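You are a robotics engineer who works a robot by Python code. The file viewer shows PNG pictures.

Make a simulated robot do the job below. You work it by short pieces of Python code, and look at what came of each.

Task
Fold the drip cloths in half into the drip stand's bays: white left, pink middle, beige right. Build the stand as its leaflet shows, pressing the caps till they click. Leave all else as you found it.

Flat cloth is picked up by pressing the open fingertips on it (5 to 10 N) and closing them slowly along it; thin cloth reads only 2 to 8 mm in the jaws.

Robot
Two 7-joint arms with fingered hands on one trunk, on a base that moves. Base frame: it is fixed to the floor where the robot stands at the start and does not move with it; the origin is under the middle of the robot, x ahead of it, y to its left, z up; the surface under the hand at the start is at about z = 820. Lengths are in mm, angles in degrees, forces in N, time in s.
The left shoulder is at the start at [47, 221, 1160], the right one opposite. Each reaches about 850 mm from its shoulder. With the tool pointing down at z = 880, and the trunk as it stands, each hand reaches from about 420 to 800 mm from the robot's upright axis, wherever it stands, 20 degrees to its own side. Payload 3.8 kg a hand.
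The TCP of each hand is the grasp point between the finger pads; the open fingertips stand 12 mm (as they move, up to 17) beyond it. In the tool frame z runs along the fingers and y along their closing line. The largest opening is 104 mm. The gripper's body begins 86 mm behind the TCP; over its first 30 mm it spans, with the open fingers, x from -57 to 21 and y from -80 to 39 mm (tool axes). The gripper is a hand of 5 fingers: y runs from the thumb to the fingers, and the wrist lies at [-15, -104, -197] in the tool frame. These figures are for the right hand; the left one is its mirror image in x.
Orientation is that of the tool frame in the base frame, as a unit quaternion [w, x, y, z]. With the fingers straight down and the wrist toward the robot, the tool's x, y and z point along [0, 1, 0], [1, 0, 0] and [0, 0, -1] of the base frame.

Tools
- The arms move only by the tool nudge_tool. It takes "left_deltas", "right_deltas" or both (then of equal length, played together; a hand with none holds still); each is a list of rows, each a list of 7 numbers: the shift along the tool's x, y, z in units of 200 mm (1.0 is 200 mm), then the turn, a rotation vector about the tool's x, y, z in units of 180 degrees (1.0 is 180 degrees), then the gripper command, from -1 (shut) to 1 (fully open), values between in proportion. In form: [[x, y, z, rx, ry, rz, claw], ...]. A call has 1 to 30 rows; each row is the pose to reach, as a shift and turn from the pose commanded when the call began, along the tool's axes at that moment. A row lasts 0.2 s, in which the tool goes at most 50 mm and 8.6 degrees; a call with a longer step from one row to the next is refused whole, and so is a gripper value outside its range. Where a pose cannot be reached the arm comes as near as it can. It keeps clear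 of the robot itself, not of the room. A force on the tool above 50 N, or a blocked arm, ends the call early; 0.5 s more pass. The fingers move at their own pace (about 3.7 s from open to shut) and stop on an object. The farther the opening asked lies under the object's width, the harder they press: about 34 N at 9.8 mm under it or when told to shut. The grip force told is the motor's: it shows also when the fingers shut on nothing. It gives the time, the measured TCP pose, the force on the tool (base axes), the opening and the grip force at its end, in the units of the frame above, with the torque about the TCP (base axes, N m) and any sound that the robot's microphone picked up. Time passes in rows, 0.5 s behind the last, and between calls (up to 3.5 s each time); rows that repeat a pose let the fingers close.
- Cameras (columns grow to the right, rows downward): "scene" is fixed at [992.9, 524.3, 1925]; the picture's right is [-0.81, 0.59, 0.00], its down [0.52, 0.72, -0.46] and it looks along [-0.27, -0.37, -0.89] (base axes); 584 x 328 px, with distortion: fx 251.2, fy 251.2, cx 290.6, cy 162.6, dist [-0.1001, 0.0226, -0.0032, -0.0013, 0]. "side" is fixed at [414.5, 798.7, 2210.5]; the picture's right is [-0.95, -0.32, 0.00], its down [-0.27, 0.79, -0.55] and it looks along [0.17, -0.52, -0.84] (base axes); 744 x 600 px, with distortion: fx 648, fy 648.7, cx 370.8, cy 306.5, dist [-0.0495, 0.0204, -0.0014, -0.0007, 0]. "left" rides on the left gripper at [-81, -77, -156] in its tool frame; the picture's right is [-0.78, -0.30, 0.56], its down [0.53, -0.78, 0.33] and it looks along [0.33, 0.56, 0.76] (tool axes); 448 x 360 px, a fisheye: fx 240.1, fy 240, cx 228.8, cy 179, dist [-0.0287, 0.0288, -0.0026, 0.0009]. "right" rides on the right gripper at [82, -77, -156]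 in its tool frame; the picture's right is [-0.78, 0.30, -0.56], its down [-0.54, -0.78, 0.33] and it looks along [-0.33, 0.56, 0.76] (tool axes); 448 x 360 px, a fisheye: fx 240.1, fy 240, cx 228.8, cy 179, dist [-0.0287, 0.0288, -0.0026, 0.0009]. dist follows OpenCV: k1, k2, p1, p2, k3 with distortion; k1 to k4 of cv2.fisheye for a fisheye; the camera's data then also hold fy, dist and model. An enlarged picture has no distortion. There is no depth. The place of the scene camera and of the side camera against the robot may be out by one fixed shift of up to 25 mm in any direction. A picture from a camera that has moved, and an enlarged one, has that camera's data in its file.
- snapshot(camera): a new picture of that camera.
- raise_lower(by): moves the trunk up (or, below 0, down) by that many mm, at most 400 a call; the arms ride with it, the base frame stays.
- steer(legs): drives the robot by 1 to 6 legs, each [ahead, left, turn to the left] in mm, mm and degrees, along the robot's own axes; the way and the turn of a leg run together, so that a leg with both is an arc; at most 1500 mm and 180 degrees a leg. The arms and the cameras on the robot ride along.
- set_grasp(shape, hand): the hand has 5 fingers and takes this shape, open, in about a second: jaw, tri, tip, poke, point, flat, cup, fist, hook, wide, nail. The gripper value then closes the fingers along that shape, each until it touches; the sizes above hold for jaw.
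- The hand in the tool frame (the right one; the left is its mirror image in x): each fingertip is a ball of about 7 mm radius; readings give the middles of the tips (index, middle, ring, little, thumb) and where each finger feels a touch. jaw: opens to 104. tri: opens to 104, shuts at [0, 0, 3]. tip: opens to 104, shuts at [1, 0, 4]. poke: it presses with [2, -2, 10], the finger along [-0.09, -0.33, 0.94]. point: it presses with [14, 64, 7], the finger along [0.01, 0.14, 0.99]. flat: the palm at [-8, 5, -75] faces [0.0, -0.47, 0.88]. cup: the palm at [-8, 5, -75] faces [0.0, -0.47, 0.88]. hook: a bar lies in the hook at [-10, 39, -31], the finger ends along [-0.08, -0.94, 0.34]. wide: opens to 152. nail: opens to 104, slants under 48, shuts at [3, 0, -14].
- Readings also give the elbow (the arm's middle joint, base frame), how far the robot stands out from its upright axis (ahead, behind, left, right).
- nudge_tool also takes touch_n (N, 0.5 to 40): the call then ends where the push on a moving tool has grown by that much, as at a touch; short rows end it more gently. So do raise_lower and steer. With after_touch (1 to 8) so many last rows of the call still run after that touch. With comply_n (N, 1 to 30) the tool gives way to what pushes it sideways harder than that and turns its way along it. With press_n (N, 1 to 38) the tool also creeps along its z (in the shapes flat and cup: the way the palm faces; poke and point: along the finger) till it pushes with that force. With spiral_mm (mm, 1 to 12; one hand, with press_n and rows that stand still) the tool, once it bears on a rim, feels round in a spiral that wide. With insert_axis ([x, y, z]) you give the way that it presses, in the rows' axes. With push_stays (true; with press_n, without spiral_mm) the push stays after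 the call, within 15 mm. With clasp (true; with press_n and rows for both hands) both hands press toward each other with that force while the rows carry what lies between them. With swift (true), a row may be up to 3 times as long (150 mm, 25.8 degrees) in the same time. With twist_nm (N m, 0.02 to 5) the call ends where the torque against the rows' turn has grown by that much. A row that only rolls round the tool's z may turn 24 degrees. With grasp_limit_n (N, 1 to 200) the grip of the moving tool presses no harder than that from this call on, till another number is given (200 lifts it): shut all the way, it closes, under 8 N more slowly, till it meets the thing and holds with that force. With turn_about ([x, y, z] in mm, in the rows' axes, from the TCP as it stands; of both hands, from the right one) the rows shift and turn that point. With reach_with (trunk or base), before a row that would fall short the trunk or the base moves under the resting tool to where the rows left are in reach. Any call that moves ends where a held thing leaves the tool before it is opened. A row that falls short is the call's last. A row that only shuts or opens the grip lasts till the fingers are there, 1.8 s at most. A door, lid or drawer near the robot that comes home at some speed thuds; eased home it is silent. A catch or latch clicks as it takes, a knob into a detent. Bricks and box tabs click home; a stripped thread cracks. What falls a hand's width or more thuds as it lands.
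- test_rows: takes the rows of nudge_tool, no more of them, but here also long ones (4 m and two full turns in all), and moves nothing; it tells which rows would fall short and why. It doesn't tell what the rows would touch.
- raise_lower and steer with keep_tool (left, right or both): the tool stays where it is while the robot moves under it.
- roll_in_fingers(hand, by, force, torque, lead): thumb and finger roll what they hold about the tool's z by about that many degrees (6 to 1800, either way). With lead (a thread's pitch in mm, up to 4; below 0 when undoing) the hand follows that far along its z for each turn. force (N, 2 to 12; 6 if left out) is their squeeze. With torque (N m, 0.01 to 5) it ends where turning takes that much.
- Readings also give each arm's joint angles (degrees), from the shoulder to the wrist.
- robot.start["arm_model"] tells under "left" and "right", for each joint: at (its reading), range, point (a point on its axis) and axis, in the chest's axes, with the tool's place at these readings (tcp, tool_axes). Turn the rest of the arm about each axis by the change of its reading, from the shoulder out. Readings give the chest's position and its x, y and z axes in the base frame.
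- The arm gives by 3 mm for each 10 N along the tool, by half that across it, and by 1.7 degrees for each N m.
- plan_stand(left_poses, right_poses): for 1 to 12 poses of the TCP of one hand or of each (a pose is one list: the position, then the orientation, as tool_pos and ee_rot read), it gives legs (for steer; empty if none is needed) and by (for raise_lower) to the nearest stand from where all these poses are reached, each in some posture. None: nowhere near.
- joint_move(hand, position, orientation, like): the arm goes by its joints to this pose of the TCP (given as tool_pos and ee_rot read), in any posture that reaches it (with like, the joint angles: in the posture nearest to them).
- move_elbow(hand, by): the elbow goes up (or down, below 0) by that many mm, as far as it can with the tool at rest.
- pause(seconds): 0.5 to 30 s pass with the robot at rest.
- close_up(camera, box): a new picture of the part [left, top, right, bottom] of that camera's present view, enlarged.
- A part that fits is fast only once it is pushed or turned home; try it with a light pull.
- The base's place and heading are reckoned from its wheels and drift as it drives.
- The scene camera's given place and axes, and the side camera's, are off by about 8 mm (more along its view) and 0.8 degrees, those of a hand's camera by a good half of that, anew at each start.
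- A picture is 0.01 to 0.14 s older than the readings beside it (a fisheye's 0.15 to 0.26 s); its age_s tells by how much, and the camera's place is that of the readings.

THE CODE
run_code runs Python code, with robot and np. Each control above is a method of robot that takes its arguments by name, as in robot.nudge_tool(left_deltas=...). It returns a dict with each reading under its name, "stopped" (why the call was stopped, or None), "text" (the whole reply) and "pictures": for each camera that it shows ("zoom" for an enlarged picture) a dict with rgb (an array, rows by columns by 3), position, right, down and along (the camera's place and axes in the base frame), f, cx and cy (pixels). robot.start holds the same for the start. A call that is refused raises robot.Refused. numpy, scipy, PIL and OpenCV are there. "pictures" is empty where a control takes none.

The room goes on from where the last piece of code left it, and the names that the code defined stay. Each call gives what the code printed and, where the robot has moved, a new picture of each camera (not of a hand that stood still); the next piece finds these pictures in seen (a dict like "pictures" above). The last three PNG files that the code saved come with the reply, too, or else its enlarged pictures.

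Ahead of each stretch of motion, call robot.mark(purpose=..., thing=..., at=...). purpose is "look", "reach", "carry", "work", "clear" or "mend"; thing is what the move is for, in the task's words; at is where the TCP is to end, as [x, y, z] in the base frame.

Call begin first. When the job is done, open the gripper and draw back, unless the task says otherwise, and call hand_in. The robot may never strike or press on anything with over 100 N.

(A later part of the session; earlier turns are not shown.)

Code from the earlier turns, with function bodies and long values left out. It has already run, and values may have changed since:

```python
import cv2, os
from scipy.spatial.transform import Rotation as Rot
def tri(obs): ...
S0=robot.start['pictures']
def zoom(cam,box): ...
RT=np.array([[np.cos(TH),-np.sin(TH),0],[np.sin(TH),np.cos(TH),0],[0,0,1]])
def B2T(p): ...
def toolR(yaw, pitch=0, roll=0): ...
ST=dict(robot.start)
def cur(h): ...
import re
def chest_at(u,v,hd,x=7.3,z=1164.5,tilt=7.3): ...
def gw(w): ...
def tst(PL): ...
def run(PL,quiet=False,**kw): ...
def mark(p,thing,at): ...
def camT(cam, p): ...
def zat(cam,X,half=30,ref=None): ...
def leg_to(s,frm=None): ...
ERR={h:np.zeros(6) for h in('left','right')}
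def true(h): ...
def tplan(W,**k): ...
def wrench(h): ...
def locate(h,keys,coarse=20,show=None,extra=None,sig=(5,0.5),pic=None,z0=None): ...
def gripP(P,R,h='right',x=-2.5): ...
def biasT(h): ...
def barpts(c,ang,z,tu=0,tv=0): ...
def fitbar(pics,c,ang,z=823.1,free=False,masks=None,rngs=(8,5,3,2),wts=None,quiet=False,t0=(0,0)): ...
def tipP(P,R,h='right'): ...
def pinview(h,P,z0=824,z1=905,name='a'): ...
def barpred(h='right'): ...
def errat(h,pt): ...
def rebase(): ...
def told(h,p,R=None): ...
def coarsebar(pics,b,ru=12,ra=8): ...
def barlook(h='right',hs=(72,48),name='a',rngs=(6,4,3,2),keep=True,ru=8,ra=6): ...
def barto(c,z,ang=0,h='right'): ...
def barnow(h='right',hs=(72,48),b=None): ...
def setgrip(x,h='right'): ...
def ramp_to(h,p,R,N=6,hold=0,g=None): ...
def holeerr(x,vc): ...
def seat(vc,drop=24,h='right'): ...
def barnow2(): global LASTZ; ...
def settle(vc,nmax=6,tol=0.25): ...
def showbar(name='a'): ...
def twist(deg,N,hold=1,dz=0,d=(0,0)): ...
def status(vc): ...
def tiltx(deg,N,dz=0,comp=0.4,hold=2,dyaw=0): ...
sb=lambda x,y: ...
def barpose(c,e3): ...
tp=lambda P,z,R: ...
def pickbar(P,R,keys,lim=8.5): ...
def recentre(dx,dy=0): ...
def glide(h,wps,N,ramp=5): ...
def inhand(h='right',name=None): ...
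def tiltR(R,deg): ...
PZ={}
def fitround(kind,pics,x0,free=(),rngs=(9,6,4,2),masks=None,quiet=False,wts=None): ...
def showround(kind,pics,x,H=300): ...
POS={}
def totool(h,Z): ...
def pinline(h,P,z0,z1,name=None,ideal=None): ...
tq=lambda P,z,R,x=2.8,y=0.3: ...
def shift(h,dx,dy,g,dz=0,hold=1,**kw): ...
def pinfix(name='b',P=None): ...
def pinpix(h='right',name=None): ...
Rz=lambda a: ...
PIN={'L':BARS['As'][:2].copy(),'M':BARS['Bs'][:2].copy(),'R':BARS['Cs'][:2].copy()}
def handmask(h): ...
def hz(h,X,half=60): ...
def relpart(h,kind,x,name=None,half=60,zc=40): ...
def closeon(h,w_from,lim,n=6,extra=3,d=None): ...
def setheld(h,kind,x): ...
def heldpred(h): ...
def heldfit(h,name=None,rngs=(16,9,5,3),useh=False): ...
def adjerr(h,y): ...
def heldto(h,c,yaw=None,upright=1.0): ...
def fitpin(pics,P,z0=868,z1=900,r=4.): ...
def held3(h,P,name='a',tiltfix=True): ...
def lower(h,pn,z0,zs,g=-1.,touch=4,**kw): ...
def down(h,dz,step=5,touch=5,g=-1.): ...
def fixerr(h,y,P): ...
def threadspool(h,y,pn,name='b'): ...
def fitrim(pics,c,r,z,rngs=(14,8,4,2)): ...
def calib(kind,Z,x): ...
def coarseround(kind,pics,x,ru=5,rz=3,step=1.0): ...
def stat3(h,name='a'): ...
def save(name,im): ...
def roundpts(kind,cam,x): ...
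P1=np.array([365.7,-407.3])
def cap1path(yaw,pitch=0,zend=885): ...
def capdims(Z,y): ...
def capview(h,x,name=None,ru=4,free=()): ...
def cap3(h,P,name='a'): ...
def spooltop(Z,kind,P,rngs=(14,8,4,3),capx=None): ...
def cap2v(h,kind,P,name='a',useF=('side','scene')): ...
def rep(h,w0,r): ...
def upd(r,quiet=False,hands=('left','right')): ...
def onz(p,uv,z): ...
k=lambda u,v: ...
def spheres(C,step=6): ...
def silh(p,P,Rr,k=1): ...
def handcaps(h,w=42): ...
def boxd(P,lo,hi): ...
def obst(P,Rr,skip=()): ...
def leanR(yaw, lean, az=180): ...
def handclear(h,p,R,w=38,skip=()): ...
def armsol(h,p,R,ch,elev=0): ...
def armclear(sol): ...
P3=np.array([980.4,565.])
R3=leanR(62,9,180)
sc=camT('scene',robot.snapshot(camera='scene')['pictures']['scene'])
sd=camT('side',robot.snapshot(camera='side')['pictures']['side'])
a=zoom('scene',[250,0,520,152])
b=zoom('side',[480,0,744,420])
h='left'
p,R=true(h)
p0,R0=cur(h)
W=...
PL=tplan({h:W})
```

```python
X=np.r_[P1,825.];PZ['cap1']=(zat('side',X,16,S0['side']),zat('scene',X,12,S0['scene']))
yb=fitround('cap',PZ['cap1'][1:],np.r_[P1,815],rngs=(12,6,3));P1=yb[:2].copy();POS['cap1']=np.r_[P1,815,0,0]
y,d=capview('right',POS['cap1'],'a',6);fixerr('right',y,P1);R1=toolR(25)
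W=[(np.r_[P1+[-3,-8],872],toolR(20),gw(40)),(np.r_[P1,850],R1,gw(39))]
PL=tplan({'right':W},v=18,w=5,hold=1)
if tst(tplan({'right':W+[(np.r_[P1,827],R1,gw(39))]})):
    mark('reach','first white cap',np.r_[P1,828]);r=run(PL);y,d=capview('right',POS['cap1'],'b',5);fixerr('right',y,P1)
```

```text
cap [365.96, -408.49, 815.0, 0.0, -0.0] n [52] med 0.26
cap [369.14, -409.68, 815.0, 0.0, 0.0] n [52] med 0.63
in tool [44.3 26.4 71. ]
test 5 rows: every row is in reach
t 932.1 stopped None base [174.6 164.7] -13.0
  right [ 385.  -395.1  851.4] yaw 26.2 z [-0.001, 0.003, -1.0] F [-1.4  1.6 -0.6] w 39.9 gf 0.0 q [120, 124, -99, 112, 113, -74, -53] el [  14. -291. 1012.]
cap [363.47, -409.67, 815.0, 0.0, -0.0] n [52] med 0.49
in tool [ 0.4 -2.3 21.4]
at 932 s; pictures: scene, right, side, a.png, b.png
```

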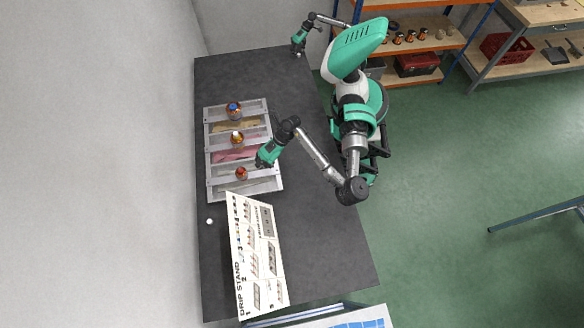

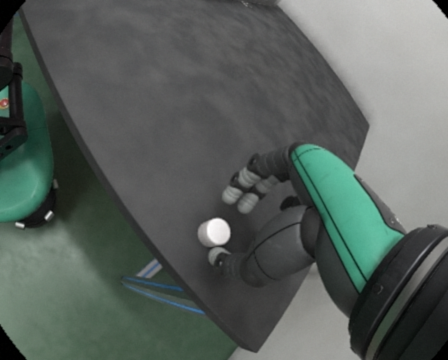

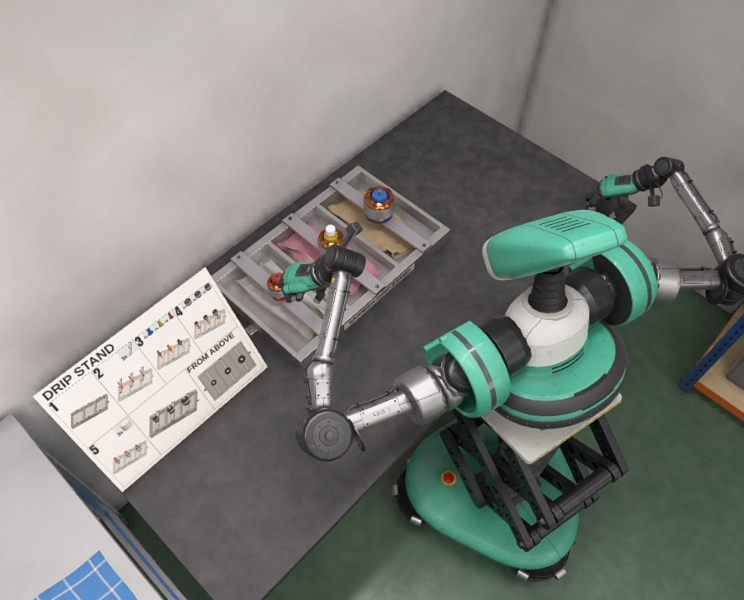

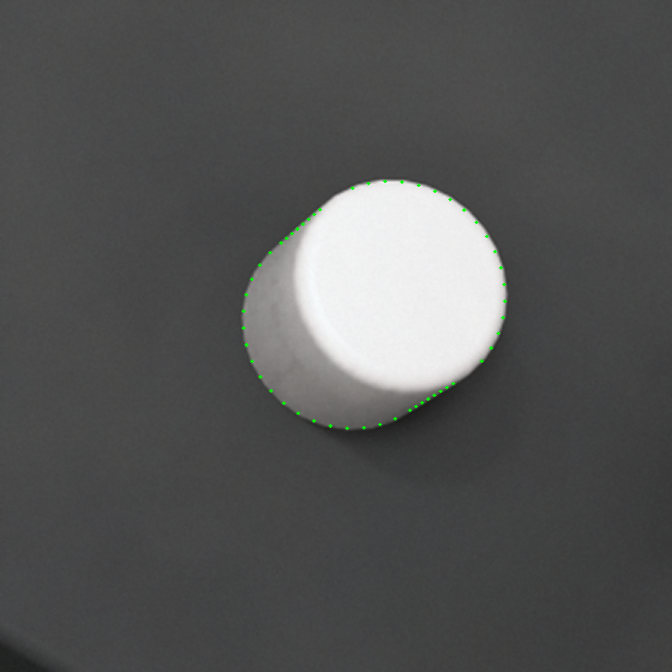

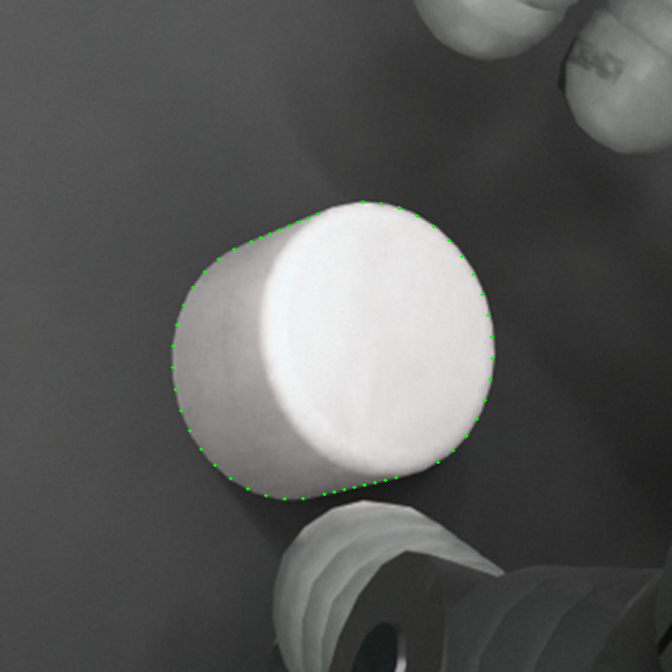

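```python
h='right';pt,Rt=told(h,np.r_[P1,828.3]-R1[:,1]*0.5,R1)
L=[(np.r_[pt[:2],pt[2]+dz],Rt,gw(38)) for dz in(18,13,8,4,1.5,0,0)]
r=run({h:L},touch_n=3);y,d=capview(h,POS['cap1'],'a');fixerr(h,y,P1)
assert np.hypot(*d[:2])<4 and not r['stopped']
closeon(h,33,20,n=4,extra=4,d=(d[0]+0.3,d[1]-0.5))
assert all(ST[h+'_touch'][i] is not None for i in(0,1,4))
setheld(h,'cap',POS['cap1']);y,d=capview(h,heldpred(h),None,2,('t',));setheld(h,'cap',np.r_[y[:3],y[3:]*0.5])
mark('carry','white cap to the right pin',np.r_[PIN['R'],953])
pf,Rf=heldto(h,np.r_[PIN['R'],961],25,upright=0.0)
W=[(np.r_[P1+[6,3],858],R1,-1.),(np.array([480,-345,915.]),R1,-1.),(np.array([690,-140,975.]),Rf,-1.),(np.array([780,-5,985.]),Rf,-1.),(pf,Rf,-1.)]
PL=glide(h,W,22,5);PL[h]+=[PL[h][-1]]
if tst(PL):
    r=run(PL);locate(h,['tray','bars'],12,z0=-2.);yh,yf,y2=cap3(h,PIN['R'],'b')
```

```text
t 933.7 stopped None base [174.6 164.7] -13.0
  right [ 382.7 -395.8  830.8] yaw 26.0 z [-0.002, 0.001, -1.0] F [ 0.1 -0.2  0. ] w 39.3 gf 0.0 q [121, 125, -103, 112, 111, -72, -55] el [  12. -289. 1006.]
cap [366.91, -408.58, 815.0, 0.0, 0.0] n [52] med 0.93
in tool [-0.3  0.9  0.8]
t 936.3 stopped None base [174.6 164.7] -13.0
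  right [ 382.7 -395.8  830.9] yaw 26.2 z [-0.001, 0.003, -1.0] F [ 0.4 -0.3  0.1] w 20.5 gf 20.4 q [121, 125, -103, 112, 111, -72, -55] el [  12. -289. 1006.]
  >> right_touch: [[6.6, 13.4, 2.2], [-7.5, 12.3, 0.9], -, -, [1.7, -9.5, 0.0]]
[[8.7, 15.8, 3.4], [-10.3, 15.6, 3.1], [-24.4, -5.3, -65.2], [-36.7, -6.1, -69.9], [0.4, -12.7, 1.0]]
held: bottom in tool [-0.5  0.9 13.9] axis [0.004, 0.0, -1.0]
cap [369.07, -408.18, 815.0, 0.59, 1.08] n [32] med 0.43
in tool [-1.5  3.9  0.9]
held: bottom in tool [-1.5  3.9 13.9] axis [-0.007, 0.001, -1.0]
test 23 rows: every row is in reach
t 941.2 stopped None base [174.5 164.7] -13.0
  right [806.5  57.1 975.4] yaw 26.5 z [0.002, -0.005, -1.0] F [-0.2 -0.1  0.1] w 18.6 gf 20.0 q [121, 19, -94, 73, 94, -60, 18] el [ 456. -196. 1133.]
  >> right_touch: [[7.0, 11.8, 1.9], [-6.2, 13.4, 2.4], -, -, [-1.1, -9.9, 1.0]]
right err [ -4.9 -21.6  -0.5] [0.63, 0.13, -0.93] pts 655 / 758 med px 0.23 true [801.6  35.5 974.9]
cap [804.88, 35.42, 960.97, 1.6, 0.15] n [34] med 0.56
cap [801.93, 34.91, 962.5, 1.6, 0.15] n [37, 47] med 0.77
cap [802.07, 34.17, 962.52, 0.62, -4.07] n [39, 46] med 0.55
  pred [805.8, 35.9, 961.0, 0.2, 0.7]
at 941 s; pictures: scene, right, side, a.png, b.png
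```

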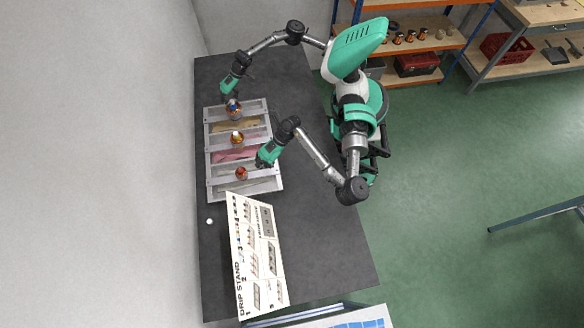

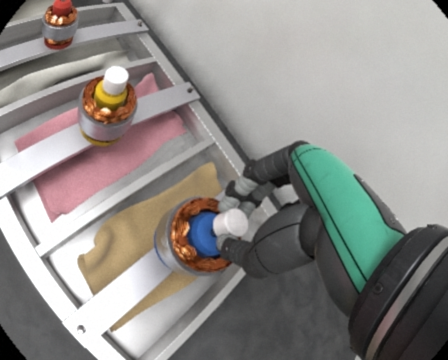

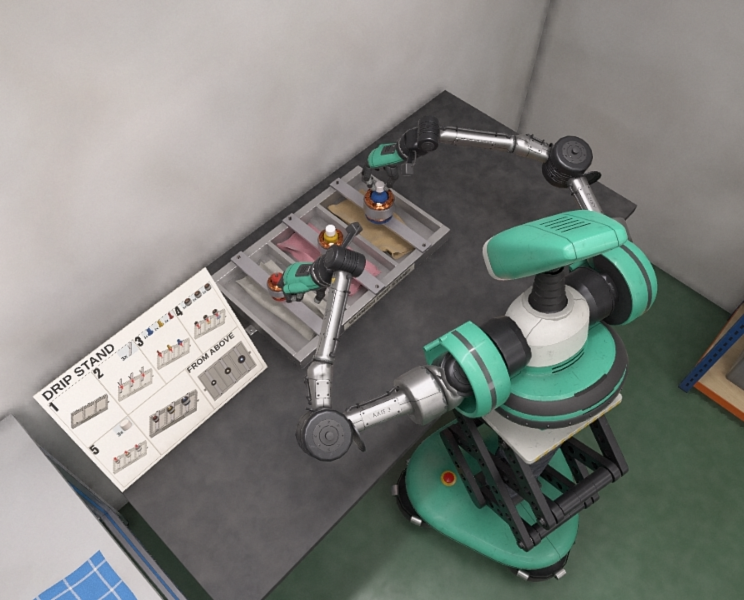

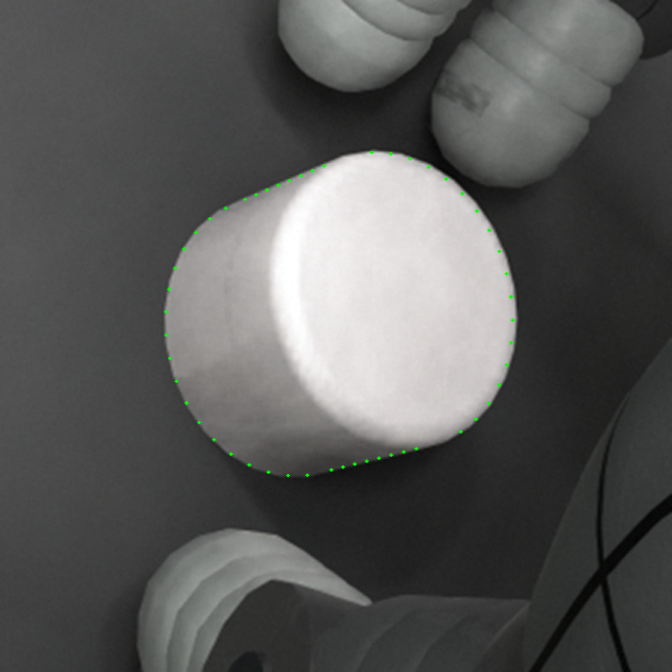

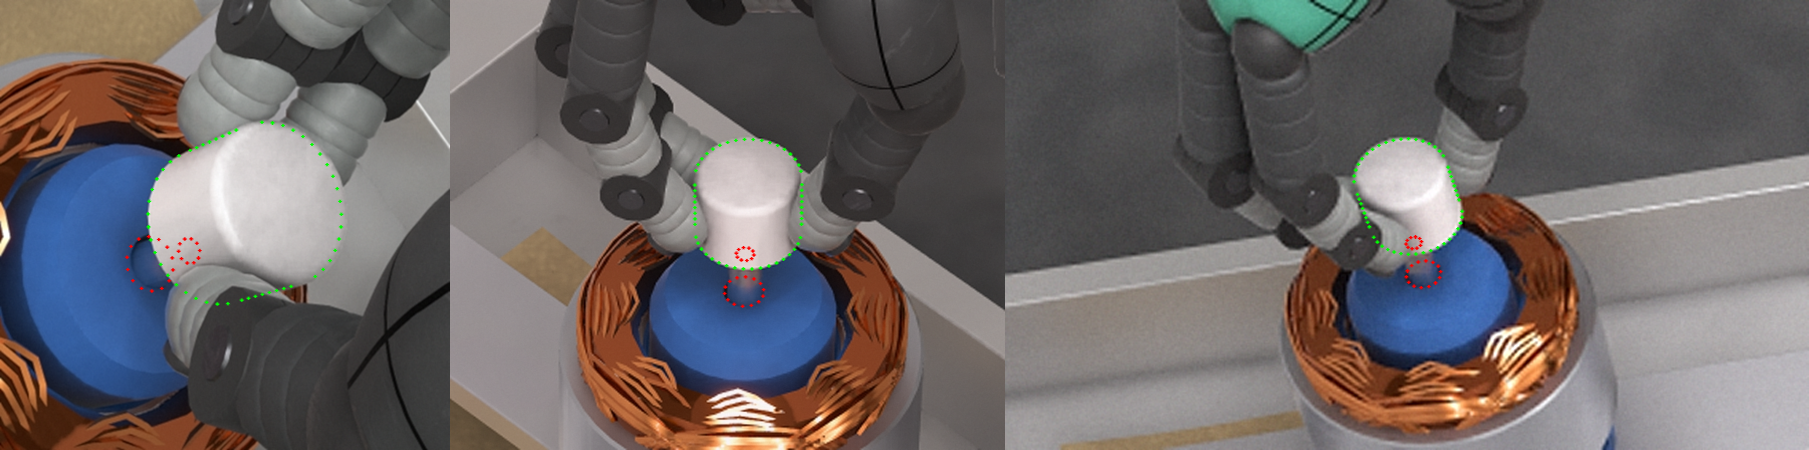

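```python
PRt=np.array([804.8,32.8]);adjerr(h,np.array([802.0,34.8,962.5,0.9,-0.5]))
p1,R1_=heldto(h,np.r_[PRt,954.5]);run({h:ramp_to(h,p1,R1_,4,1)},quiet=True);yh,s,out=cap2v(h,'blue',PRt)
F=[zat('side',np.r_[PRt,958],18,S0['side']),zat('scene',np.r_[PRt,958],14,S0['scene'])];yf=fitround('cap',F,heldpred(h),free=('z',),rngs=(8,5,3))
```

```text
held: bottom in tool [-1.7  3.6 12.4] axis [0.006, 0.021, -1.0]
cap [803.19, 33.26, 955.14, 0.06, 0.09] n [34] med 0.39
spool top seen at [803.3  31.6] 26 0.47
cap [805.11, 33.71, 955.14, 0.06, 0.09] n [36] med 1.08
cap [805.08, 33.6, 955.14, 0.06, 0.09] n [46] med 0.61
  pred [804.6, 33.0, 955.1, 0.4, -0.1] hand off [-0.1  1.6] fixed off [[0.3, 0.9], [0.3, 0.8]]
cap [804.92, 33.8, 955.37, 0.38, -0.08] n [34, 47] med 0.63
at 942 s; pictures: scene, right, side, a.png
```

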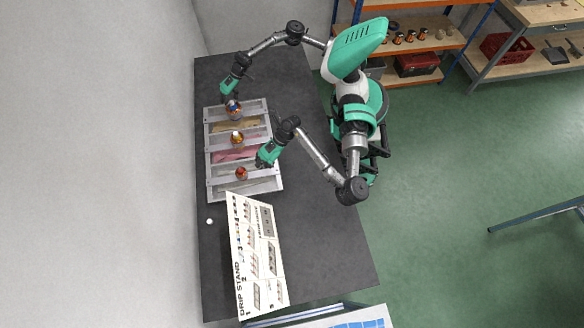

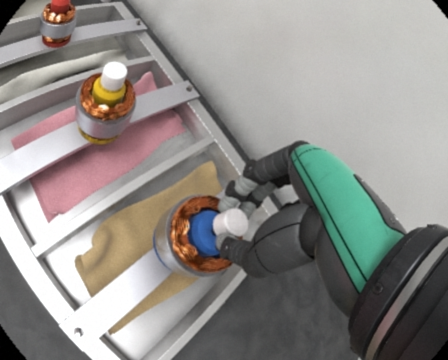

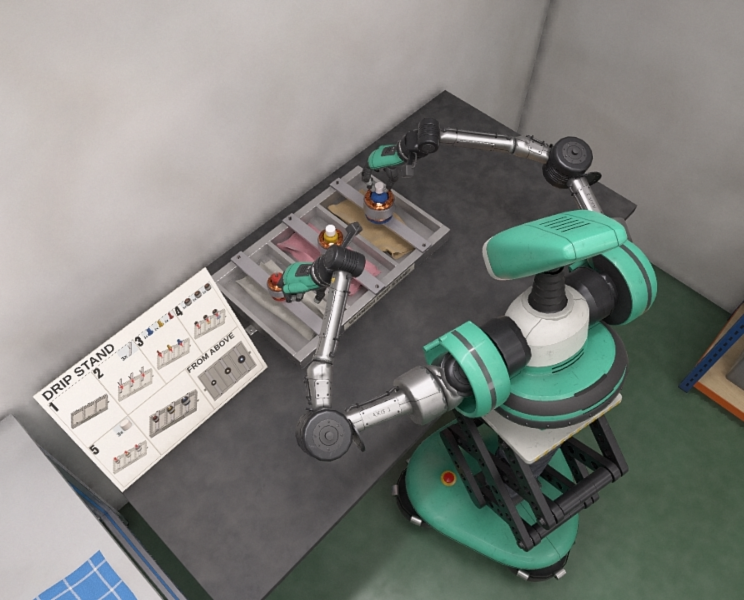

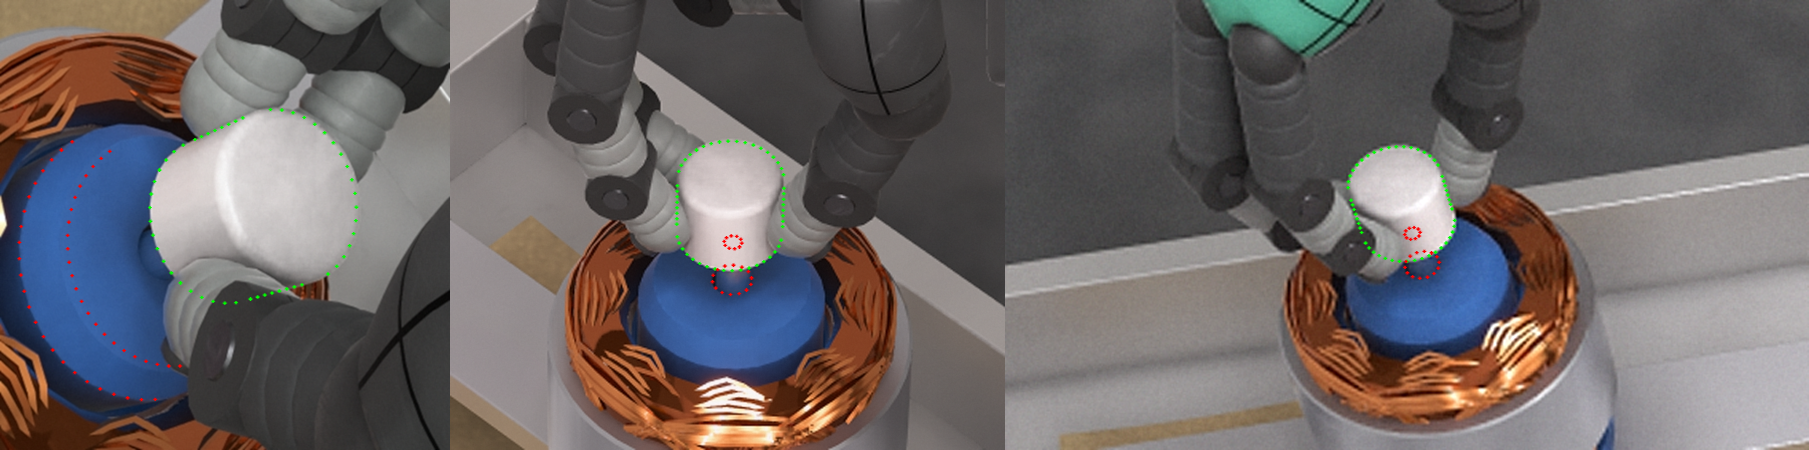

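```python
mark('work','white cap on the right pin',np.r_[PIN['R'],952])
def presscap(h,d,z0,lim=10):
    p0,R0=cur(h);w0=wrench(h);zs=[z0-0.5,952.5,950.5,948,945.5,943,941,939.5,938,936.5,935,933.5]
    L=[(p0+[d[0],d[1],z-z0],R0,-1.) for z in zs];r=run({h:L},quiet=True,touch_n=lim);rep(h,w0,r);return r,w0
r,wc0=presscap(h,(-0.15,-1.1),955.3)
F=[zat('side',np.r_[PRt,948],18,S0['side']),zat('scene',np.r_[PRt,948],14,S0['scene'])];yf=fitround('cap',F,heldpred(h),free=('z',),rngs=(8,5,3));save('a',np.hstack([i[:450] for i in showround('cap',F,yf,450)]))
```

```text
HEARD 945.5 snap
945.5 stopped in row 12 (right hand): the force on the tool changed by as much as was asked; the commanded pose now lies on the row's line, as far along as the tool got | dF [-0.9 -0.4  1.6] bottom [804.9  31.6 940.1] w 19.0 19.9 ['heard: snap']
cap [804.92, 32.23, 940.5, -0.36, 0.26] n [39, 47] med 0.71
at 946 s; pictures: scene, right, side, a.png
```

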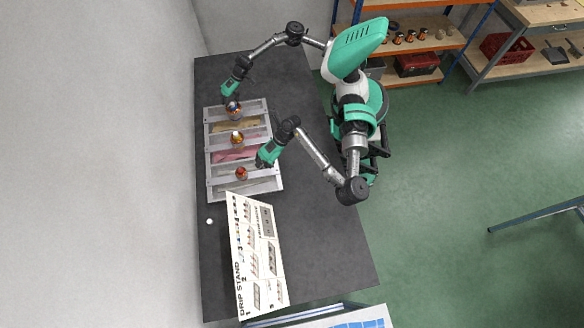

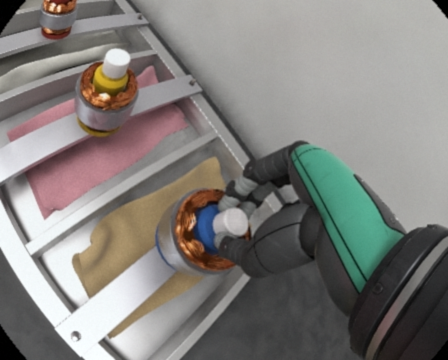

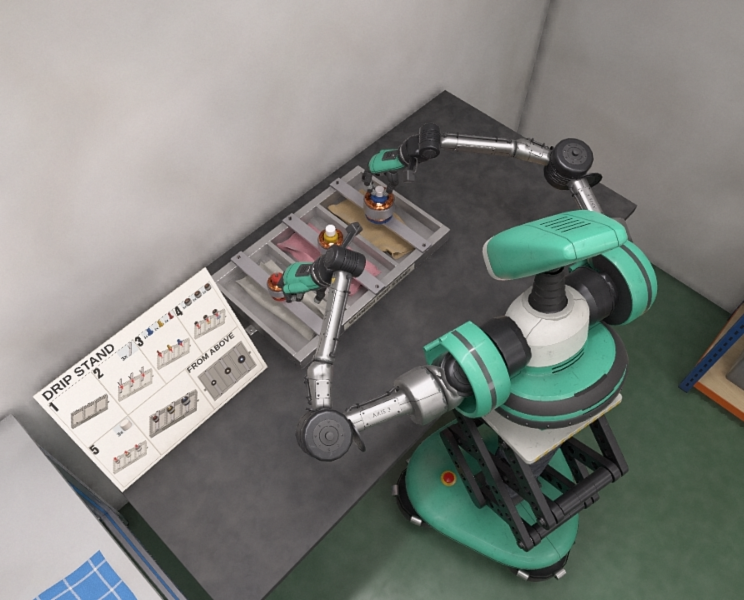

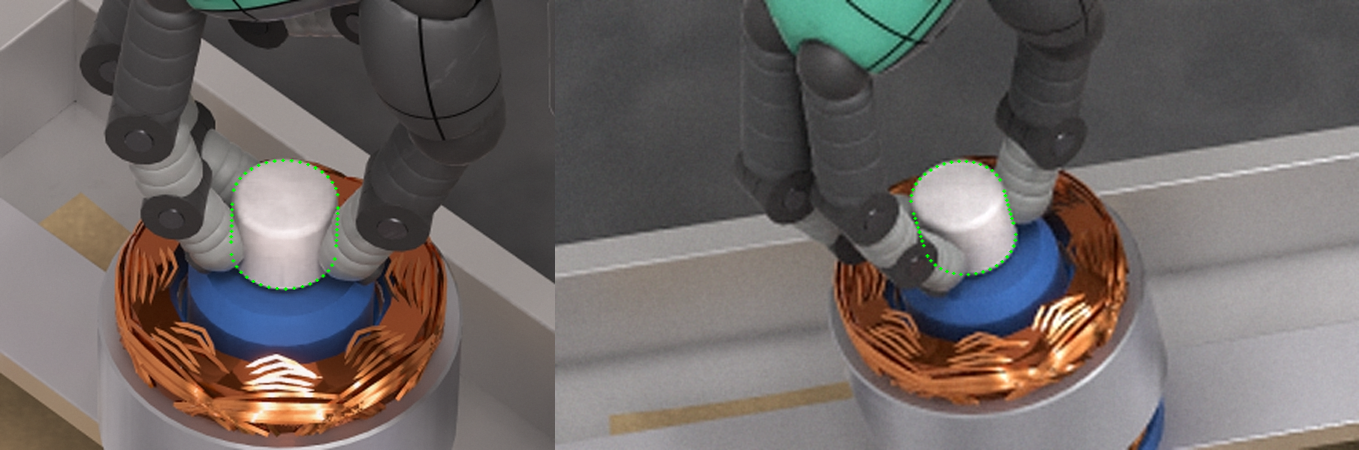

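```python
p0,R0=cur(h);L=[(p0+[0,0,z],R0,-1.) for z in (1.5,3,4.5,4.5,4.5)]
r=run({h:L},quiet=True);rep(h,wc0,r)
ch=(B2T(ST['chest position'])+np.array([-4,-12,0]),Rz(-0.8)@RT.T@np.array(ST['chest axes']).T)
R3=leanR(62,9,180);print(true('left')[0],ch[0])
W3=[(np.array([790,440,1000.]),leanR(40,4),gw(38)),(np.array([900,500,975.]),leanR(56,8),gw(38)),(np.array([962,550,915.]),R3,gw(38)),(np.r_[P3-[2,1],868],R3,gw(38))]
def pathclear(h,L,ch,w=38,skip=()):
    worst={}
    for p,R,g in L:
        pt=p+errat(h,p);Rt=Rot.from_rotvec(np.radians(ERR[h][3:])).as_matrix()@R;c=handclear(h,pt,Rt,w,skip);s=armsol(h,pt,Rt,ch)
        if s is not None:
            for k,v in armclear(s).items(): c['arm_'+k]=v
            c['618-D']=618-s[3];c['jm']=s[2]
        for k,v in c.items():
            if v<worst.get(k,(1e9,))[0]: worst[k]=(round(v),pt.round().tolist())
    print({k:v for k,v in worst.items() if v[0]<45})
PL=tplan({'left':W3+[(np.r_[P3,829],R3,gw(38))]},v=25,w=5);tst(PL);pathclear('left',PL['left'],ch)
```

```text
946.6 None | dF [-1.7 -0.1 -6.1] bottom [805.   31.5 940.6] w 18.8 19.3 ['left_mean force: [0.24, -0.08, 0.35]', 'right_mean force: [-0.82, -0.02, -5.32]']
[ 678.4  406.7 1004.6] [ 212.   140.9 1063.8]
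test 19 rows: every row is in reach
{'wall': (27, [980.0, 565.0, 841.0]), 'leaf': (-3, [889.0, 493.0, 979.0]), 'strut': (37, [965.0, 552.0, 910.0]), 'tray': (20, [980.0, 565.0, 829.0]), 'L': (38, [806.0, 447.0, 999.0]), 'arm_leaf': (34, [980.0, 565.0, 841.0]), '618-D': (16, [980.0, 565.0, 829.0]), 'jm': (2, [737.0, 422.0, 1003.0])}
at 947 s; pictures: scene, side
```

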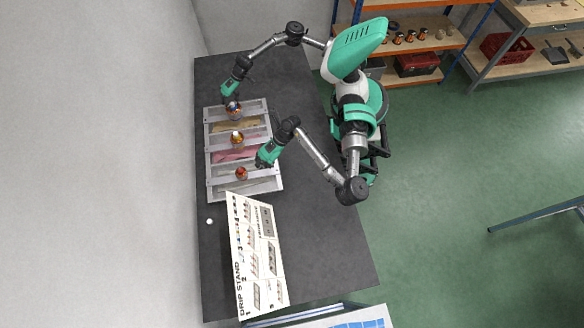

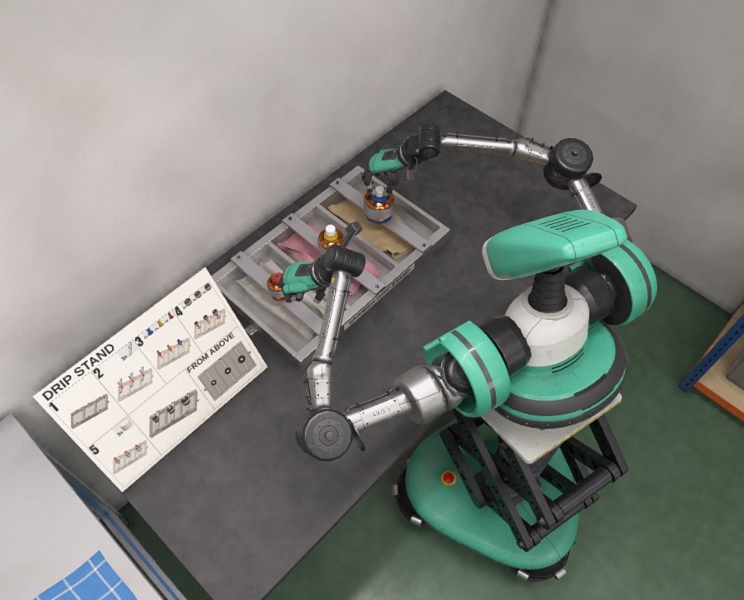

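```python
for W3 in ([(np.array([790,412,1002.]),leanR(33,3),gw(38)),(np.array([895,432,982.]),leanR(50,7),gw(38)),(np.array([952,490,935.]),leanR(60,9),gw(38)),(np.array([973,543,893.]),R3,gw(38)),(np.r_[P3-[1,2],862],R3,gw(38))],
           [(np.array([790,412,1002.]),leanR(33,3),gw(38)),(np.array([900,428,980.]),leanR(50,7),gw(38)),(np.array([958,482,928.]),leanR(60,9),gw(38)),(np.array([976,540,890.]),R3,gw(38)),(np.r_[P3-[1,2],862],R3,gw(38))]):
    PL=tplan({'left':W3+[(np.r_[P3,829],R3,gw(38))]},v=20,w=5);tst(PL);pathclear('left',PL['left'],ch)
```

```text
test 24 rows: every row is in reach
{'wall': (27, [980.0, 565.0, 839.0]), 'leaf': (31, [977.0, 556.0, 877.0]), 'strut': (42, [980.0, 563.0, 859.0]), 'tray': (20, [980.0, 565.0, 829.0]), 'L': (26, [847.0, 419.0, 995.0]), 'arm_leaf': (34, [980.0, 565.0, 839.0]), '618-D': (16, [980.0, 565.0, 829.0]), 'jm': (4, [728.0, 408.0, 1004.0])}
test 25 rows: every row is in reach
{'wall': (27, [980.0, 565.0, 839.0]), 'leaf': (31, [980.0, 563.0, 858.0]), 'strut': (42, [980.0, 563.0, 858.0]), 'tray': (20, [980.0, 565.0, 829.0]), 'L': (26, [842.0, 417.0, 996.0]), 'arm_leaf': (34, [980.0, 565.0, 839.0]), '618-D': (16, [980.0, 565.0, 829.0]), 'jm': (3, [727.0, 408.0, 1004.0])}
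at 947 s; pictures: scene, side
```

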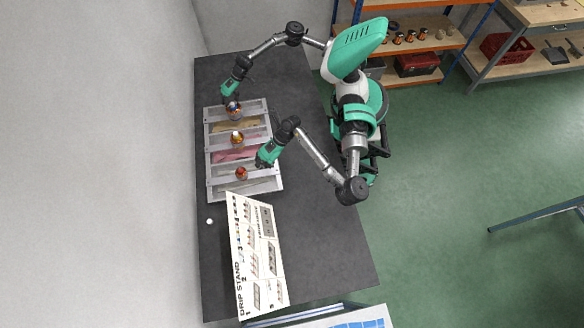

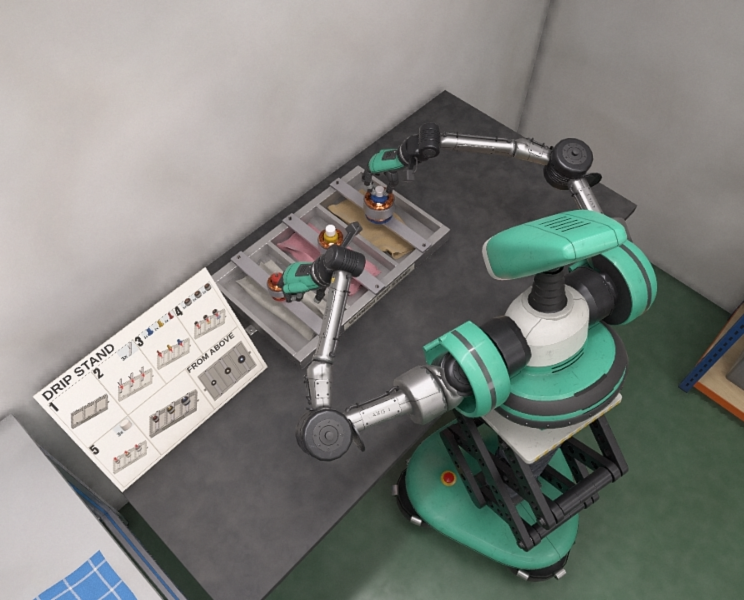

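```python
h='right';p,R=true(h);p0,R0=cur(h)
mark('clear','white cap on the right pin',p+[0,0,45])
r=run({h:[(p0+[0,0,-3.5],R0,-1.),(p0+[0,0,-3.5],R0,gw(28)),(p0+[0,0,-3.5],R0,gw(38)),(p0+[0,0,-2],R0,gw(42))]},quiet=True);print(ST['right_grip_width'])
assert ST['right_grip_width']>30
Wr=[(p+[0,0,38],R,gw(45)),(np.array([750,-20,1005.]),toolR(22),gw(60)),(np.array([660,-130,1005.]),toolR(15),gw(70)),(np.array([570,-230,1000.]),toolR(10),gw(75))]
W3=[(np.array([790,412,1002.]),leanR(33,3),gw(38)),(np.array([897,430,981.]),leanR(50,7),gw(38)),(np.array([955,486,932.]),leanR(60,9),gw(38)),(np.array([974,541,892.]),R3,gw(38)),(np.r_[P3-[1,2],862],R3,gw(38))]
PLl=glide('left',W3[:3],16,4)['left'];PLr=glide('right',Wr,16,4)['right'];PL={'left':PLl,'right':PLr}
if tst(PL):
    mark('reach','last white cap behind the leaflet',np.r_[P3,829]);r=run(PL);locate('left',['tray','bars'],8,z0=-2,show='a')
    p,R=true('left');print(handclear('left',p,R),armsol('left',p,R,ch)[1],B2T(ST['left_elbow'])+ERR['left'][:3])
    y,d=capview('left',np.r_[P3,815,0,0],'b',6)
```

```text
41.2
test 16 rows: every row is in reach
t 952.2 stopped None base [174.6 164.7] -13.0
  left [957.  509.5 932.4] yaw 60.9 z [0.158, 0.012, -0.987] F [-0.   0.3  0.3] w 37.6 gf 0.0 q [113, 51, -93, 60, 52, -83, 85] el [ 549.  518. 1082.]
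  right [ 582.4 -212.  1002.3] yaw 10.7 z [0.001, -0.007, -1.0] F [ 0.7 -0.6  0.2] w 75.6 gf 0.1 q [129, 82, -89, 121, 95, -74, 17] el [ 200. -364. 1081.]
left err [ -0.4 -24.   -0.4] [-0.14, -0.11, -0.98] pts 143 / 159 med px 0.17 true [956.6 485.5 932. ]
{'wall': 51.31866536185191, 'leaf': 62.091315408131706, 'strut': 91.59370415315014, 'plate': 128.246375148219, 'tray': 53.526020299054494, 'L': 98.8369878753352, 'M': 196.57007656023592, 'R': 332.3531627398376} [ 548.9  503.4 1079.7] [ 548.4  493.8 1081.4]
cap [979.54, 564.0, 815.0, 0.0, 0.0] n [47] med 0.11
in tool [ 34.3  70.1 106.8]
at 952 s; pictures: scene, right, left, side, a.png, b.png
```

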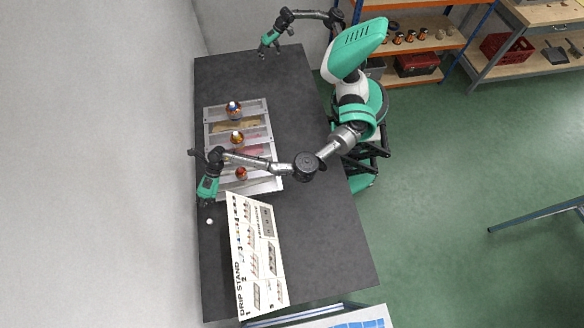

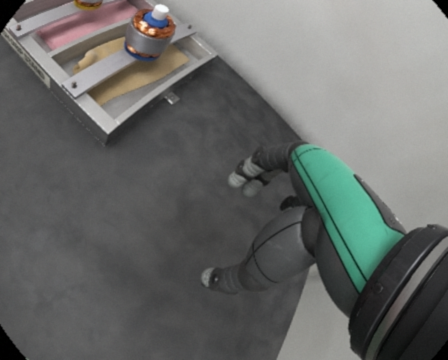

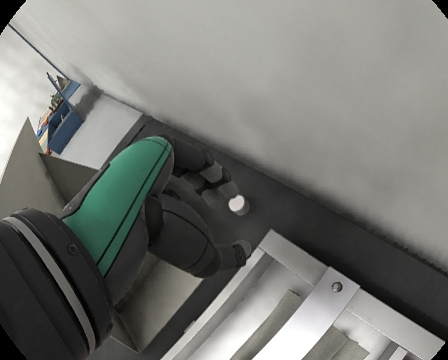

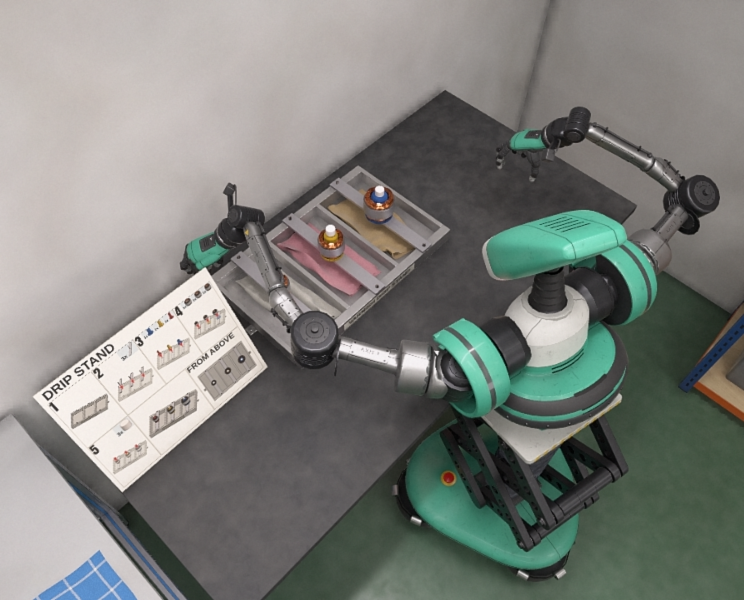

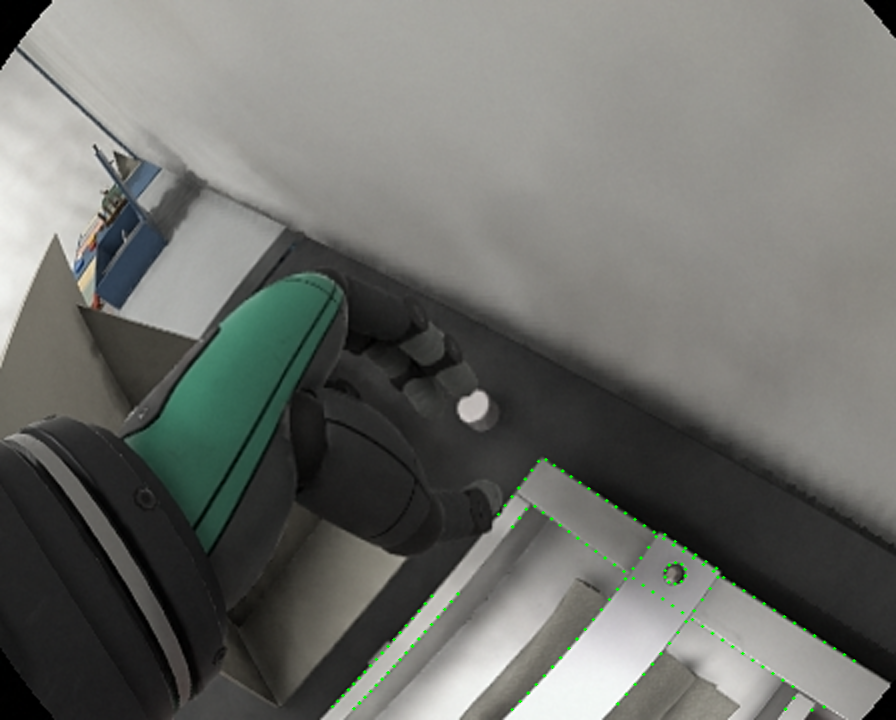

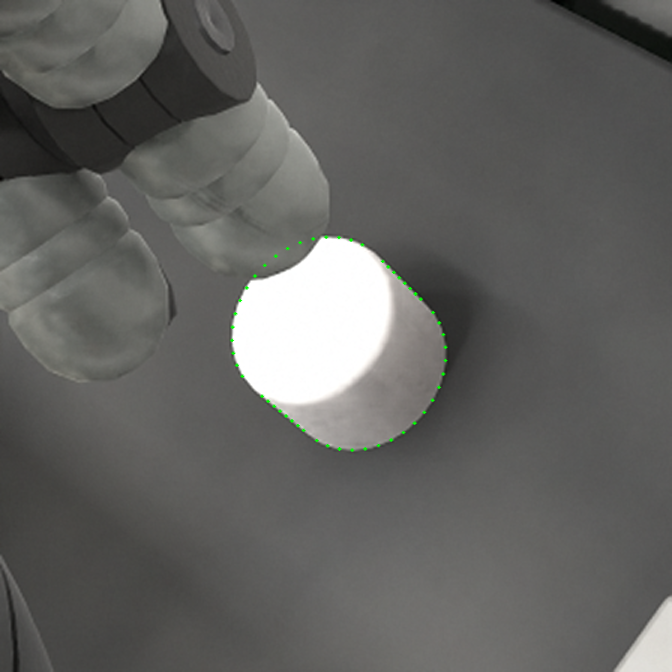

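```python
h='left';POS['cap3']=np.r_[P3,815,0,0]
T3=np.r_[P3,825.6]-R3@np.array([0,0.5,3.3]);print(T3,(np.array([[-9,26,3.7],[9,26,3.7],[0,-26.5,3]])@R3.T+T3)[:,2]-815,(np.array([[-9,15,3.3],[9,15,3.3],[0,-16,2.6]])@R3.T+T3)[:,2]-815)
PL=glide(h,[(np.array([974,541,892.]),R3,gw(38)),(T3+[-0.5,-1,36],R3,gw(38)),(T3+[0,0,24],R3,gw(38))],10,3);PL[h]+=[PL[h][-1]]
w0=wrench(h);r=run(PL);print((wrench(h)-w0).round(1));locate(h,['tray','bars'],3,z0=-1.5);y,d=capview(h,POS['cap3'],'a',5)
p,R=true(h);print({k:round(v) for k,v in handclear(h,p,R).items()});Zs=zat('scene',p+[-60,-20,80],42,S0['scene']);save('b',cv2.resize(Zs['rgb'],None,fx=2,fy=2,interpolation=cv2.INTER_CUBIC))
```

```text
[979.7 564.6 828.8] [13.3 10.8  8.9] [12.9 10.4 10.1]
t 954.6 stopped None base [174.6 164.7] -13.0
  left [978.2 588.  852.7] yaw 63.3 z [0.156, 0.003, -0.988] F [ 0.4 -0.1  0.6] w 37.6 gf 0.2 q [103, 48, -91, 41, 53, -69, 79] el [ 558.  504. 1048.]
[ 0.4 -0.4  0.3  0.   0.1  0.1]
left err [  1.8 -21.8  -0.8] [-0.0, 0.01, -0.54] pts 34 / 37 med px 0.17 true [980.  566.2 851.9]
cap [979.54, 564.3, 815.0, 0.0, 0.0] n [46] med 0.45
in tool [ 2.8 -3.6 23.6]
{'wall': 27, 'leaf': 32, 'strut': 41, 'plate': 75, 'tray': 29, 'L': 88, 'M': 221, 'R': 380}
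at 955 s; pictures: scene, left, side, a.png, b.png
```

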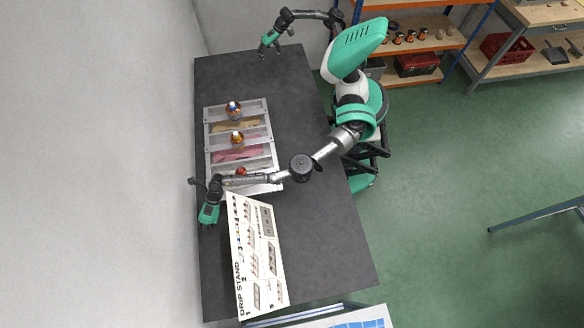

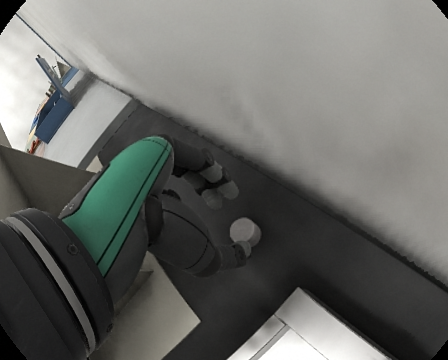

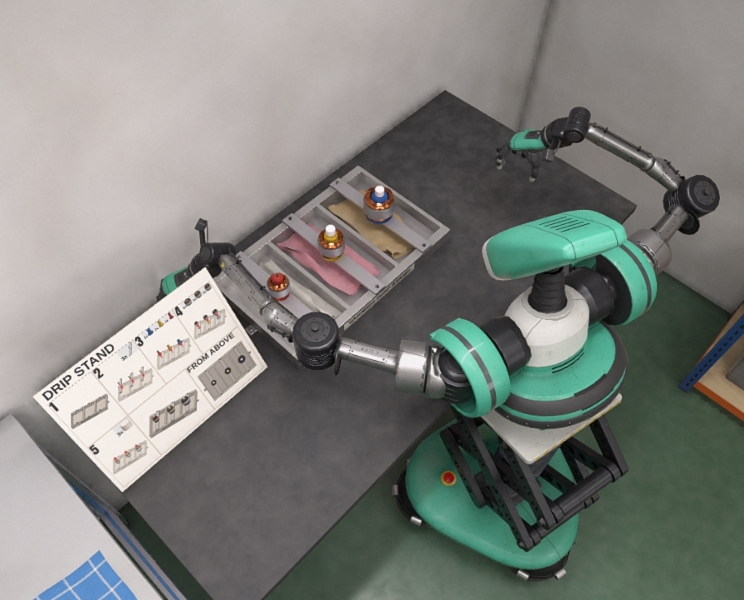

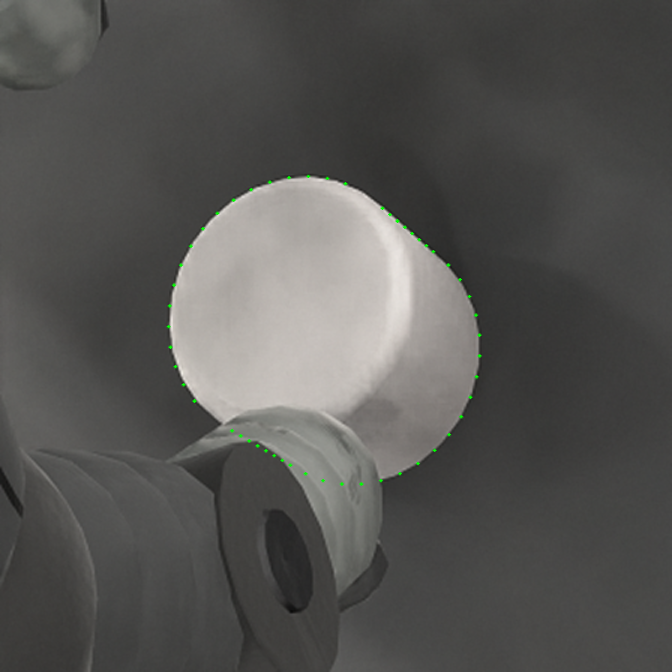

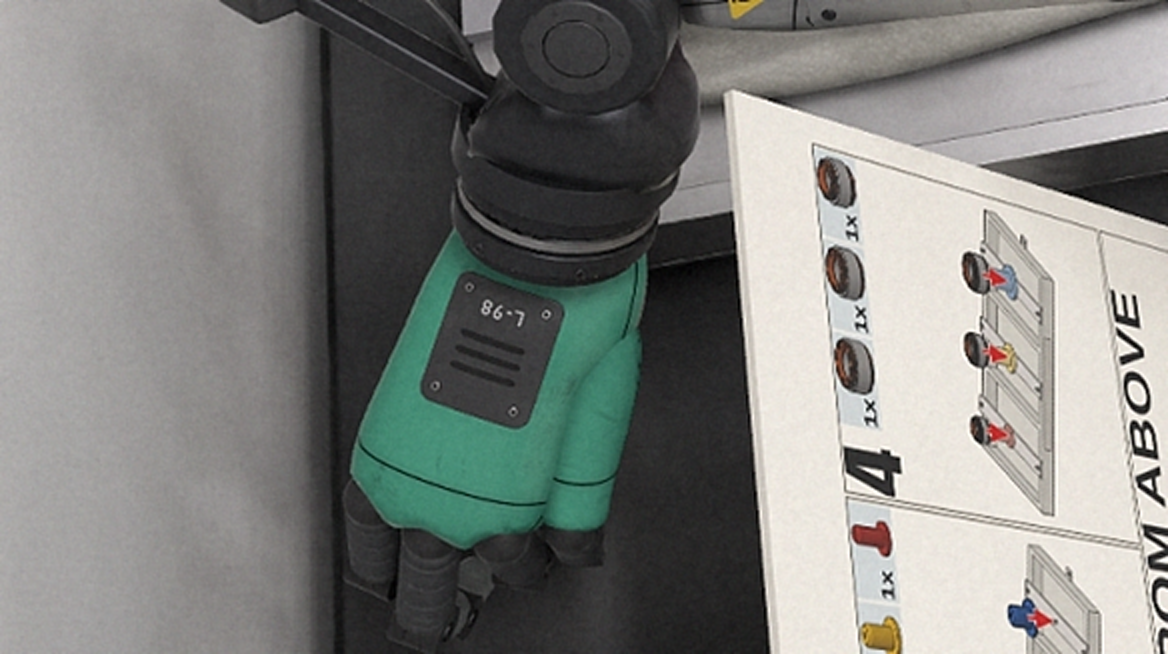

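```python
fixerr(h,y,P3);pt,Rt=told(h,T3-[0,0,0.5],R3)
L=[(np.r_[pt[:2],pt[2]+dz],Rt,gw(38)) for dz in(19,14,9,5,2,0,0)]
w0=wrench(h);r=run({h:L},touch_n=3);y,d=capview(h,POS['cap3'],'a');fixerr(h,y,P3);p,R=true(h);e=R.T@(T3-p);print('to go in tool',e.round(1),(wrench(h)-w0).round(1))
assert np.hypot(*e[:2])<4 and not r['stopped']
closeon(h,33,20,n=4,extra=4,d=(e[0],e[1]))
setheld(h,'cap',POS['cap3']);y,d=capview(h,heldpred(h),'b',3,('t',));print(heldpred(h))
```

```text
t 956.6 stopped None base [174.6 164.7] -13.0
  left [976.7 586.5 829.7] yaw 62.8 z [0.154, 0.001, -0.988] F [-0.4  0.3  2.4] w 37.8 gf 0.1 q [101, 49, -90, 42, 52, -67, 81] el [ 557.  506. 1039.]
  >> left_touch: [-, -, -, -, [6.1, -29.1, 10.7]]
cap [980.4, 565.96, 815.0, 0.0, 0.0] n [52] med 0.34
in tool [-0.6  0.9  1.1]
to go in tool [-0.2  0.2  0.2] [-0.7  0.3  1.8  0.1 -0.2 -0. ]
t 958.6 stopped None base [174.6 164.7] -13.0
  left [977.1 586.1 829.2] yaw 62.8 z [0.156, 0.003, -0.988] F [-0.4  0.4  0.9] w 21.3 gf 14.2 q [101, 49, -90, 42, 52, -67, 81] el [ 557.  505. 1038.]
  >> left_touch: [[-6.8, 13.7, 3.8], [5.9, 11.5, 3.6], -, -, [-0.8, -9.4, 3.5]]
[[-8.8, 17.0, 3.9], [8.9, 15.6, 2.2], [24.5, -4.5, -66.6], [36.9, -5.2, -70.9], [-0.6, -14.5, 2.5]]
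held: bottom in tool [ 1.7  0.1 13.4] axis [-0.137, 0.074, -0.988]
cap [982.46, 567.65, 815.0, 0.24, 1.52] n [42] med 0.37
in tool [-0.7  4.4  0.9]
[980.4 565.  815.    0.    0. ]
at 959 s; pictures: scene, left, side, a.png, b.png
```

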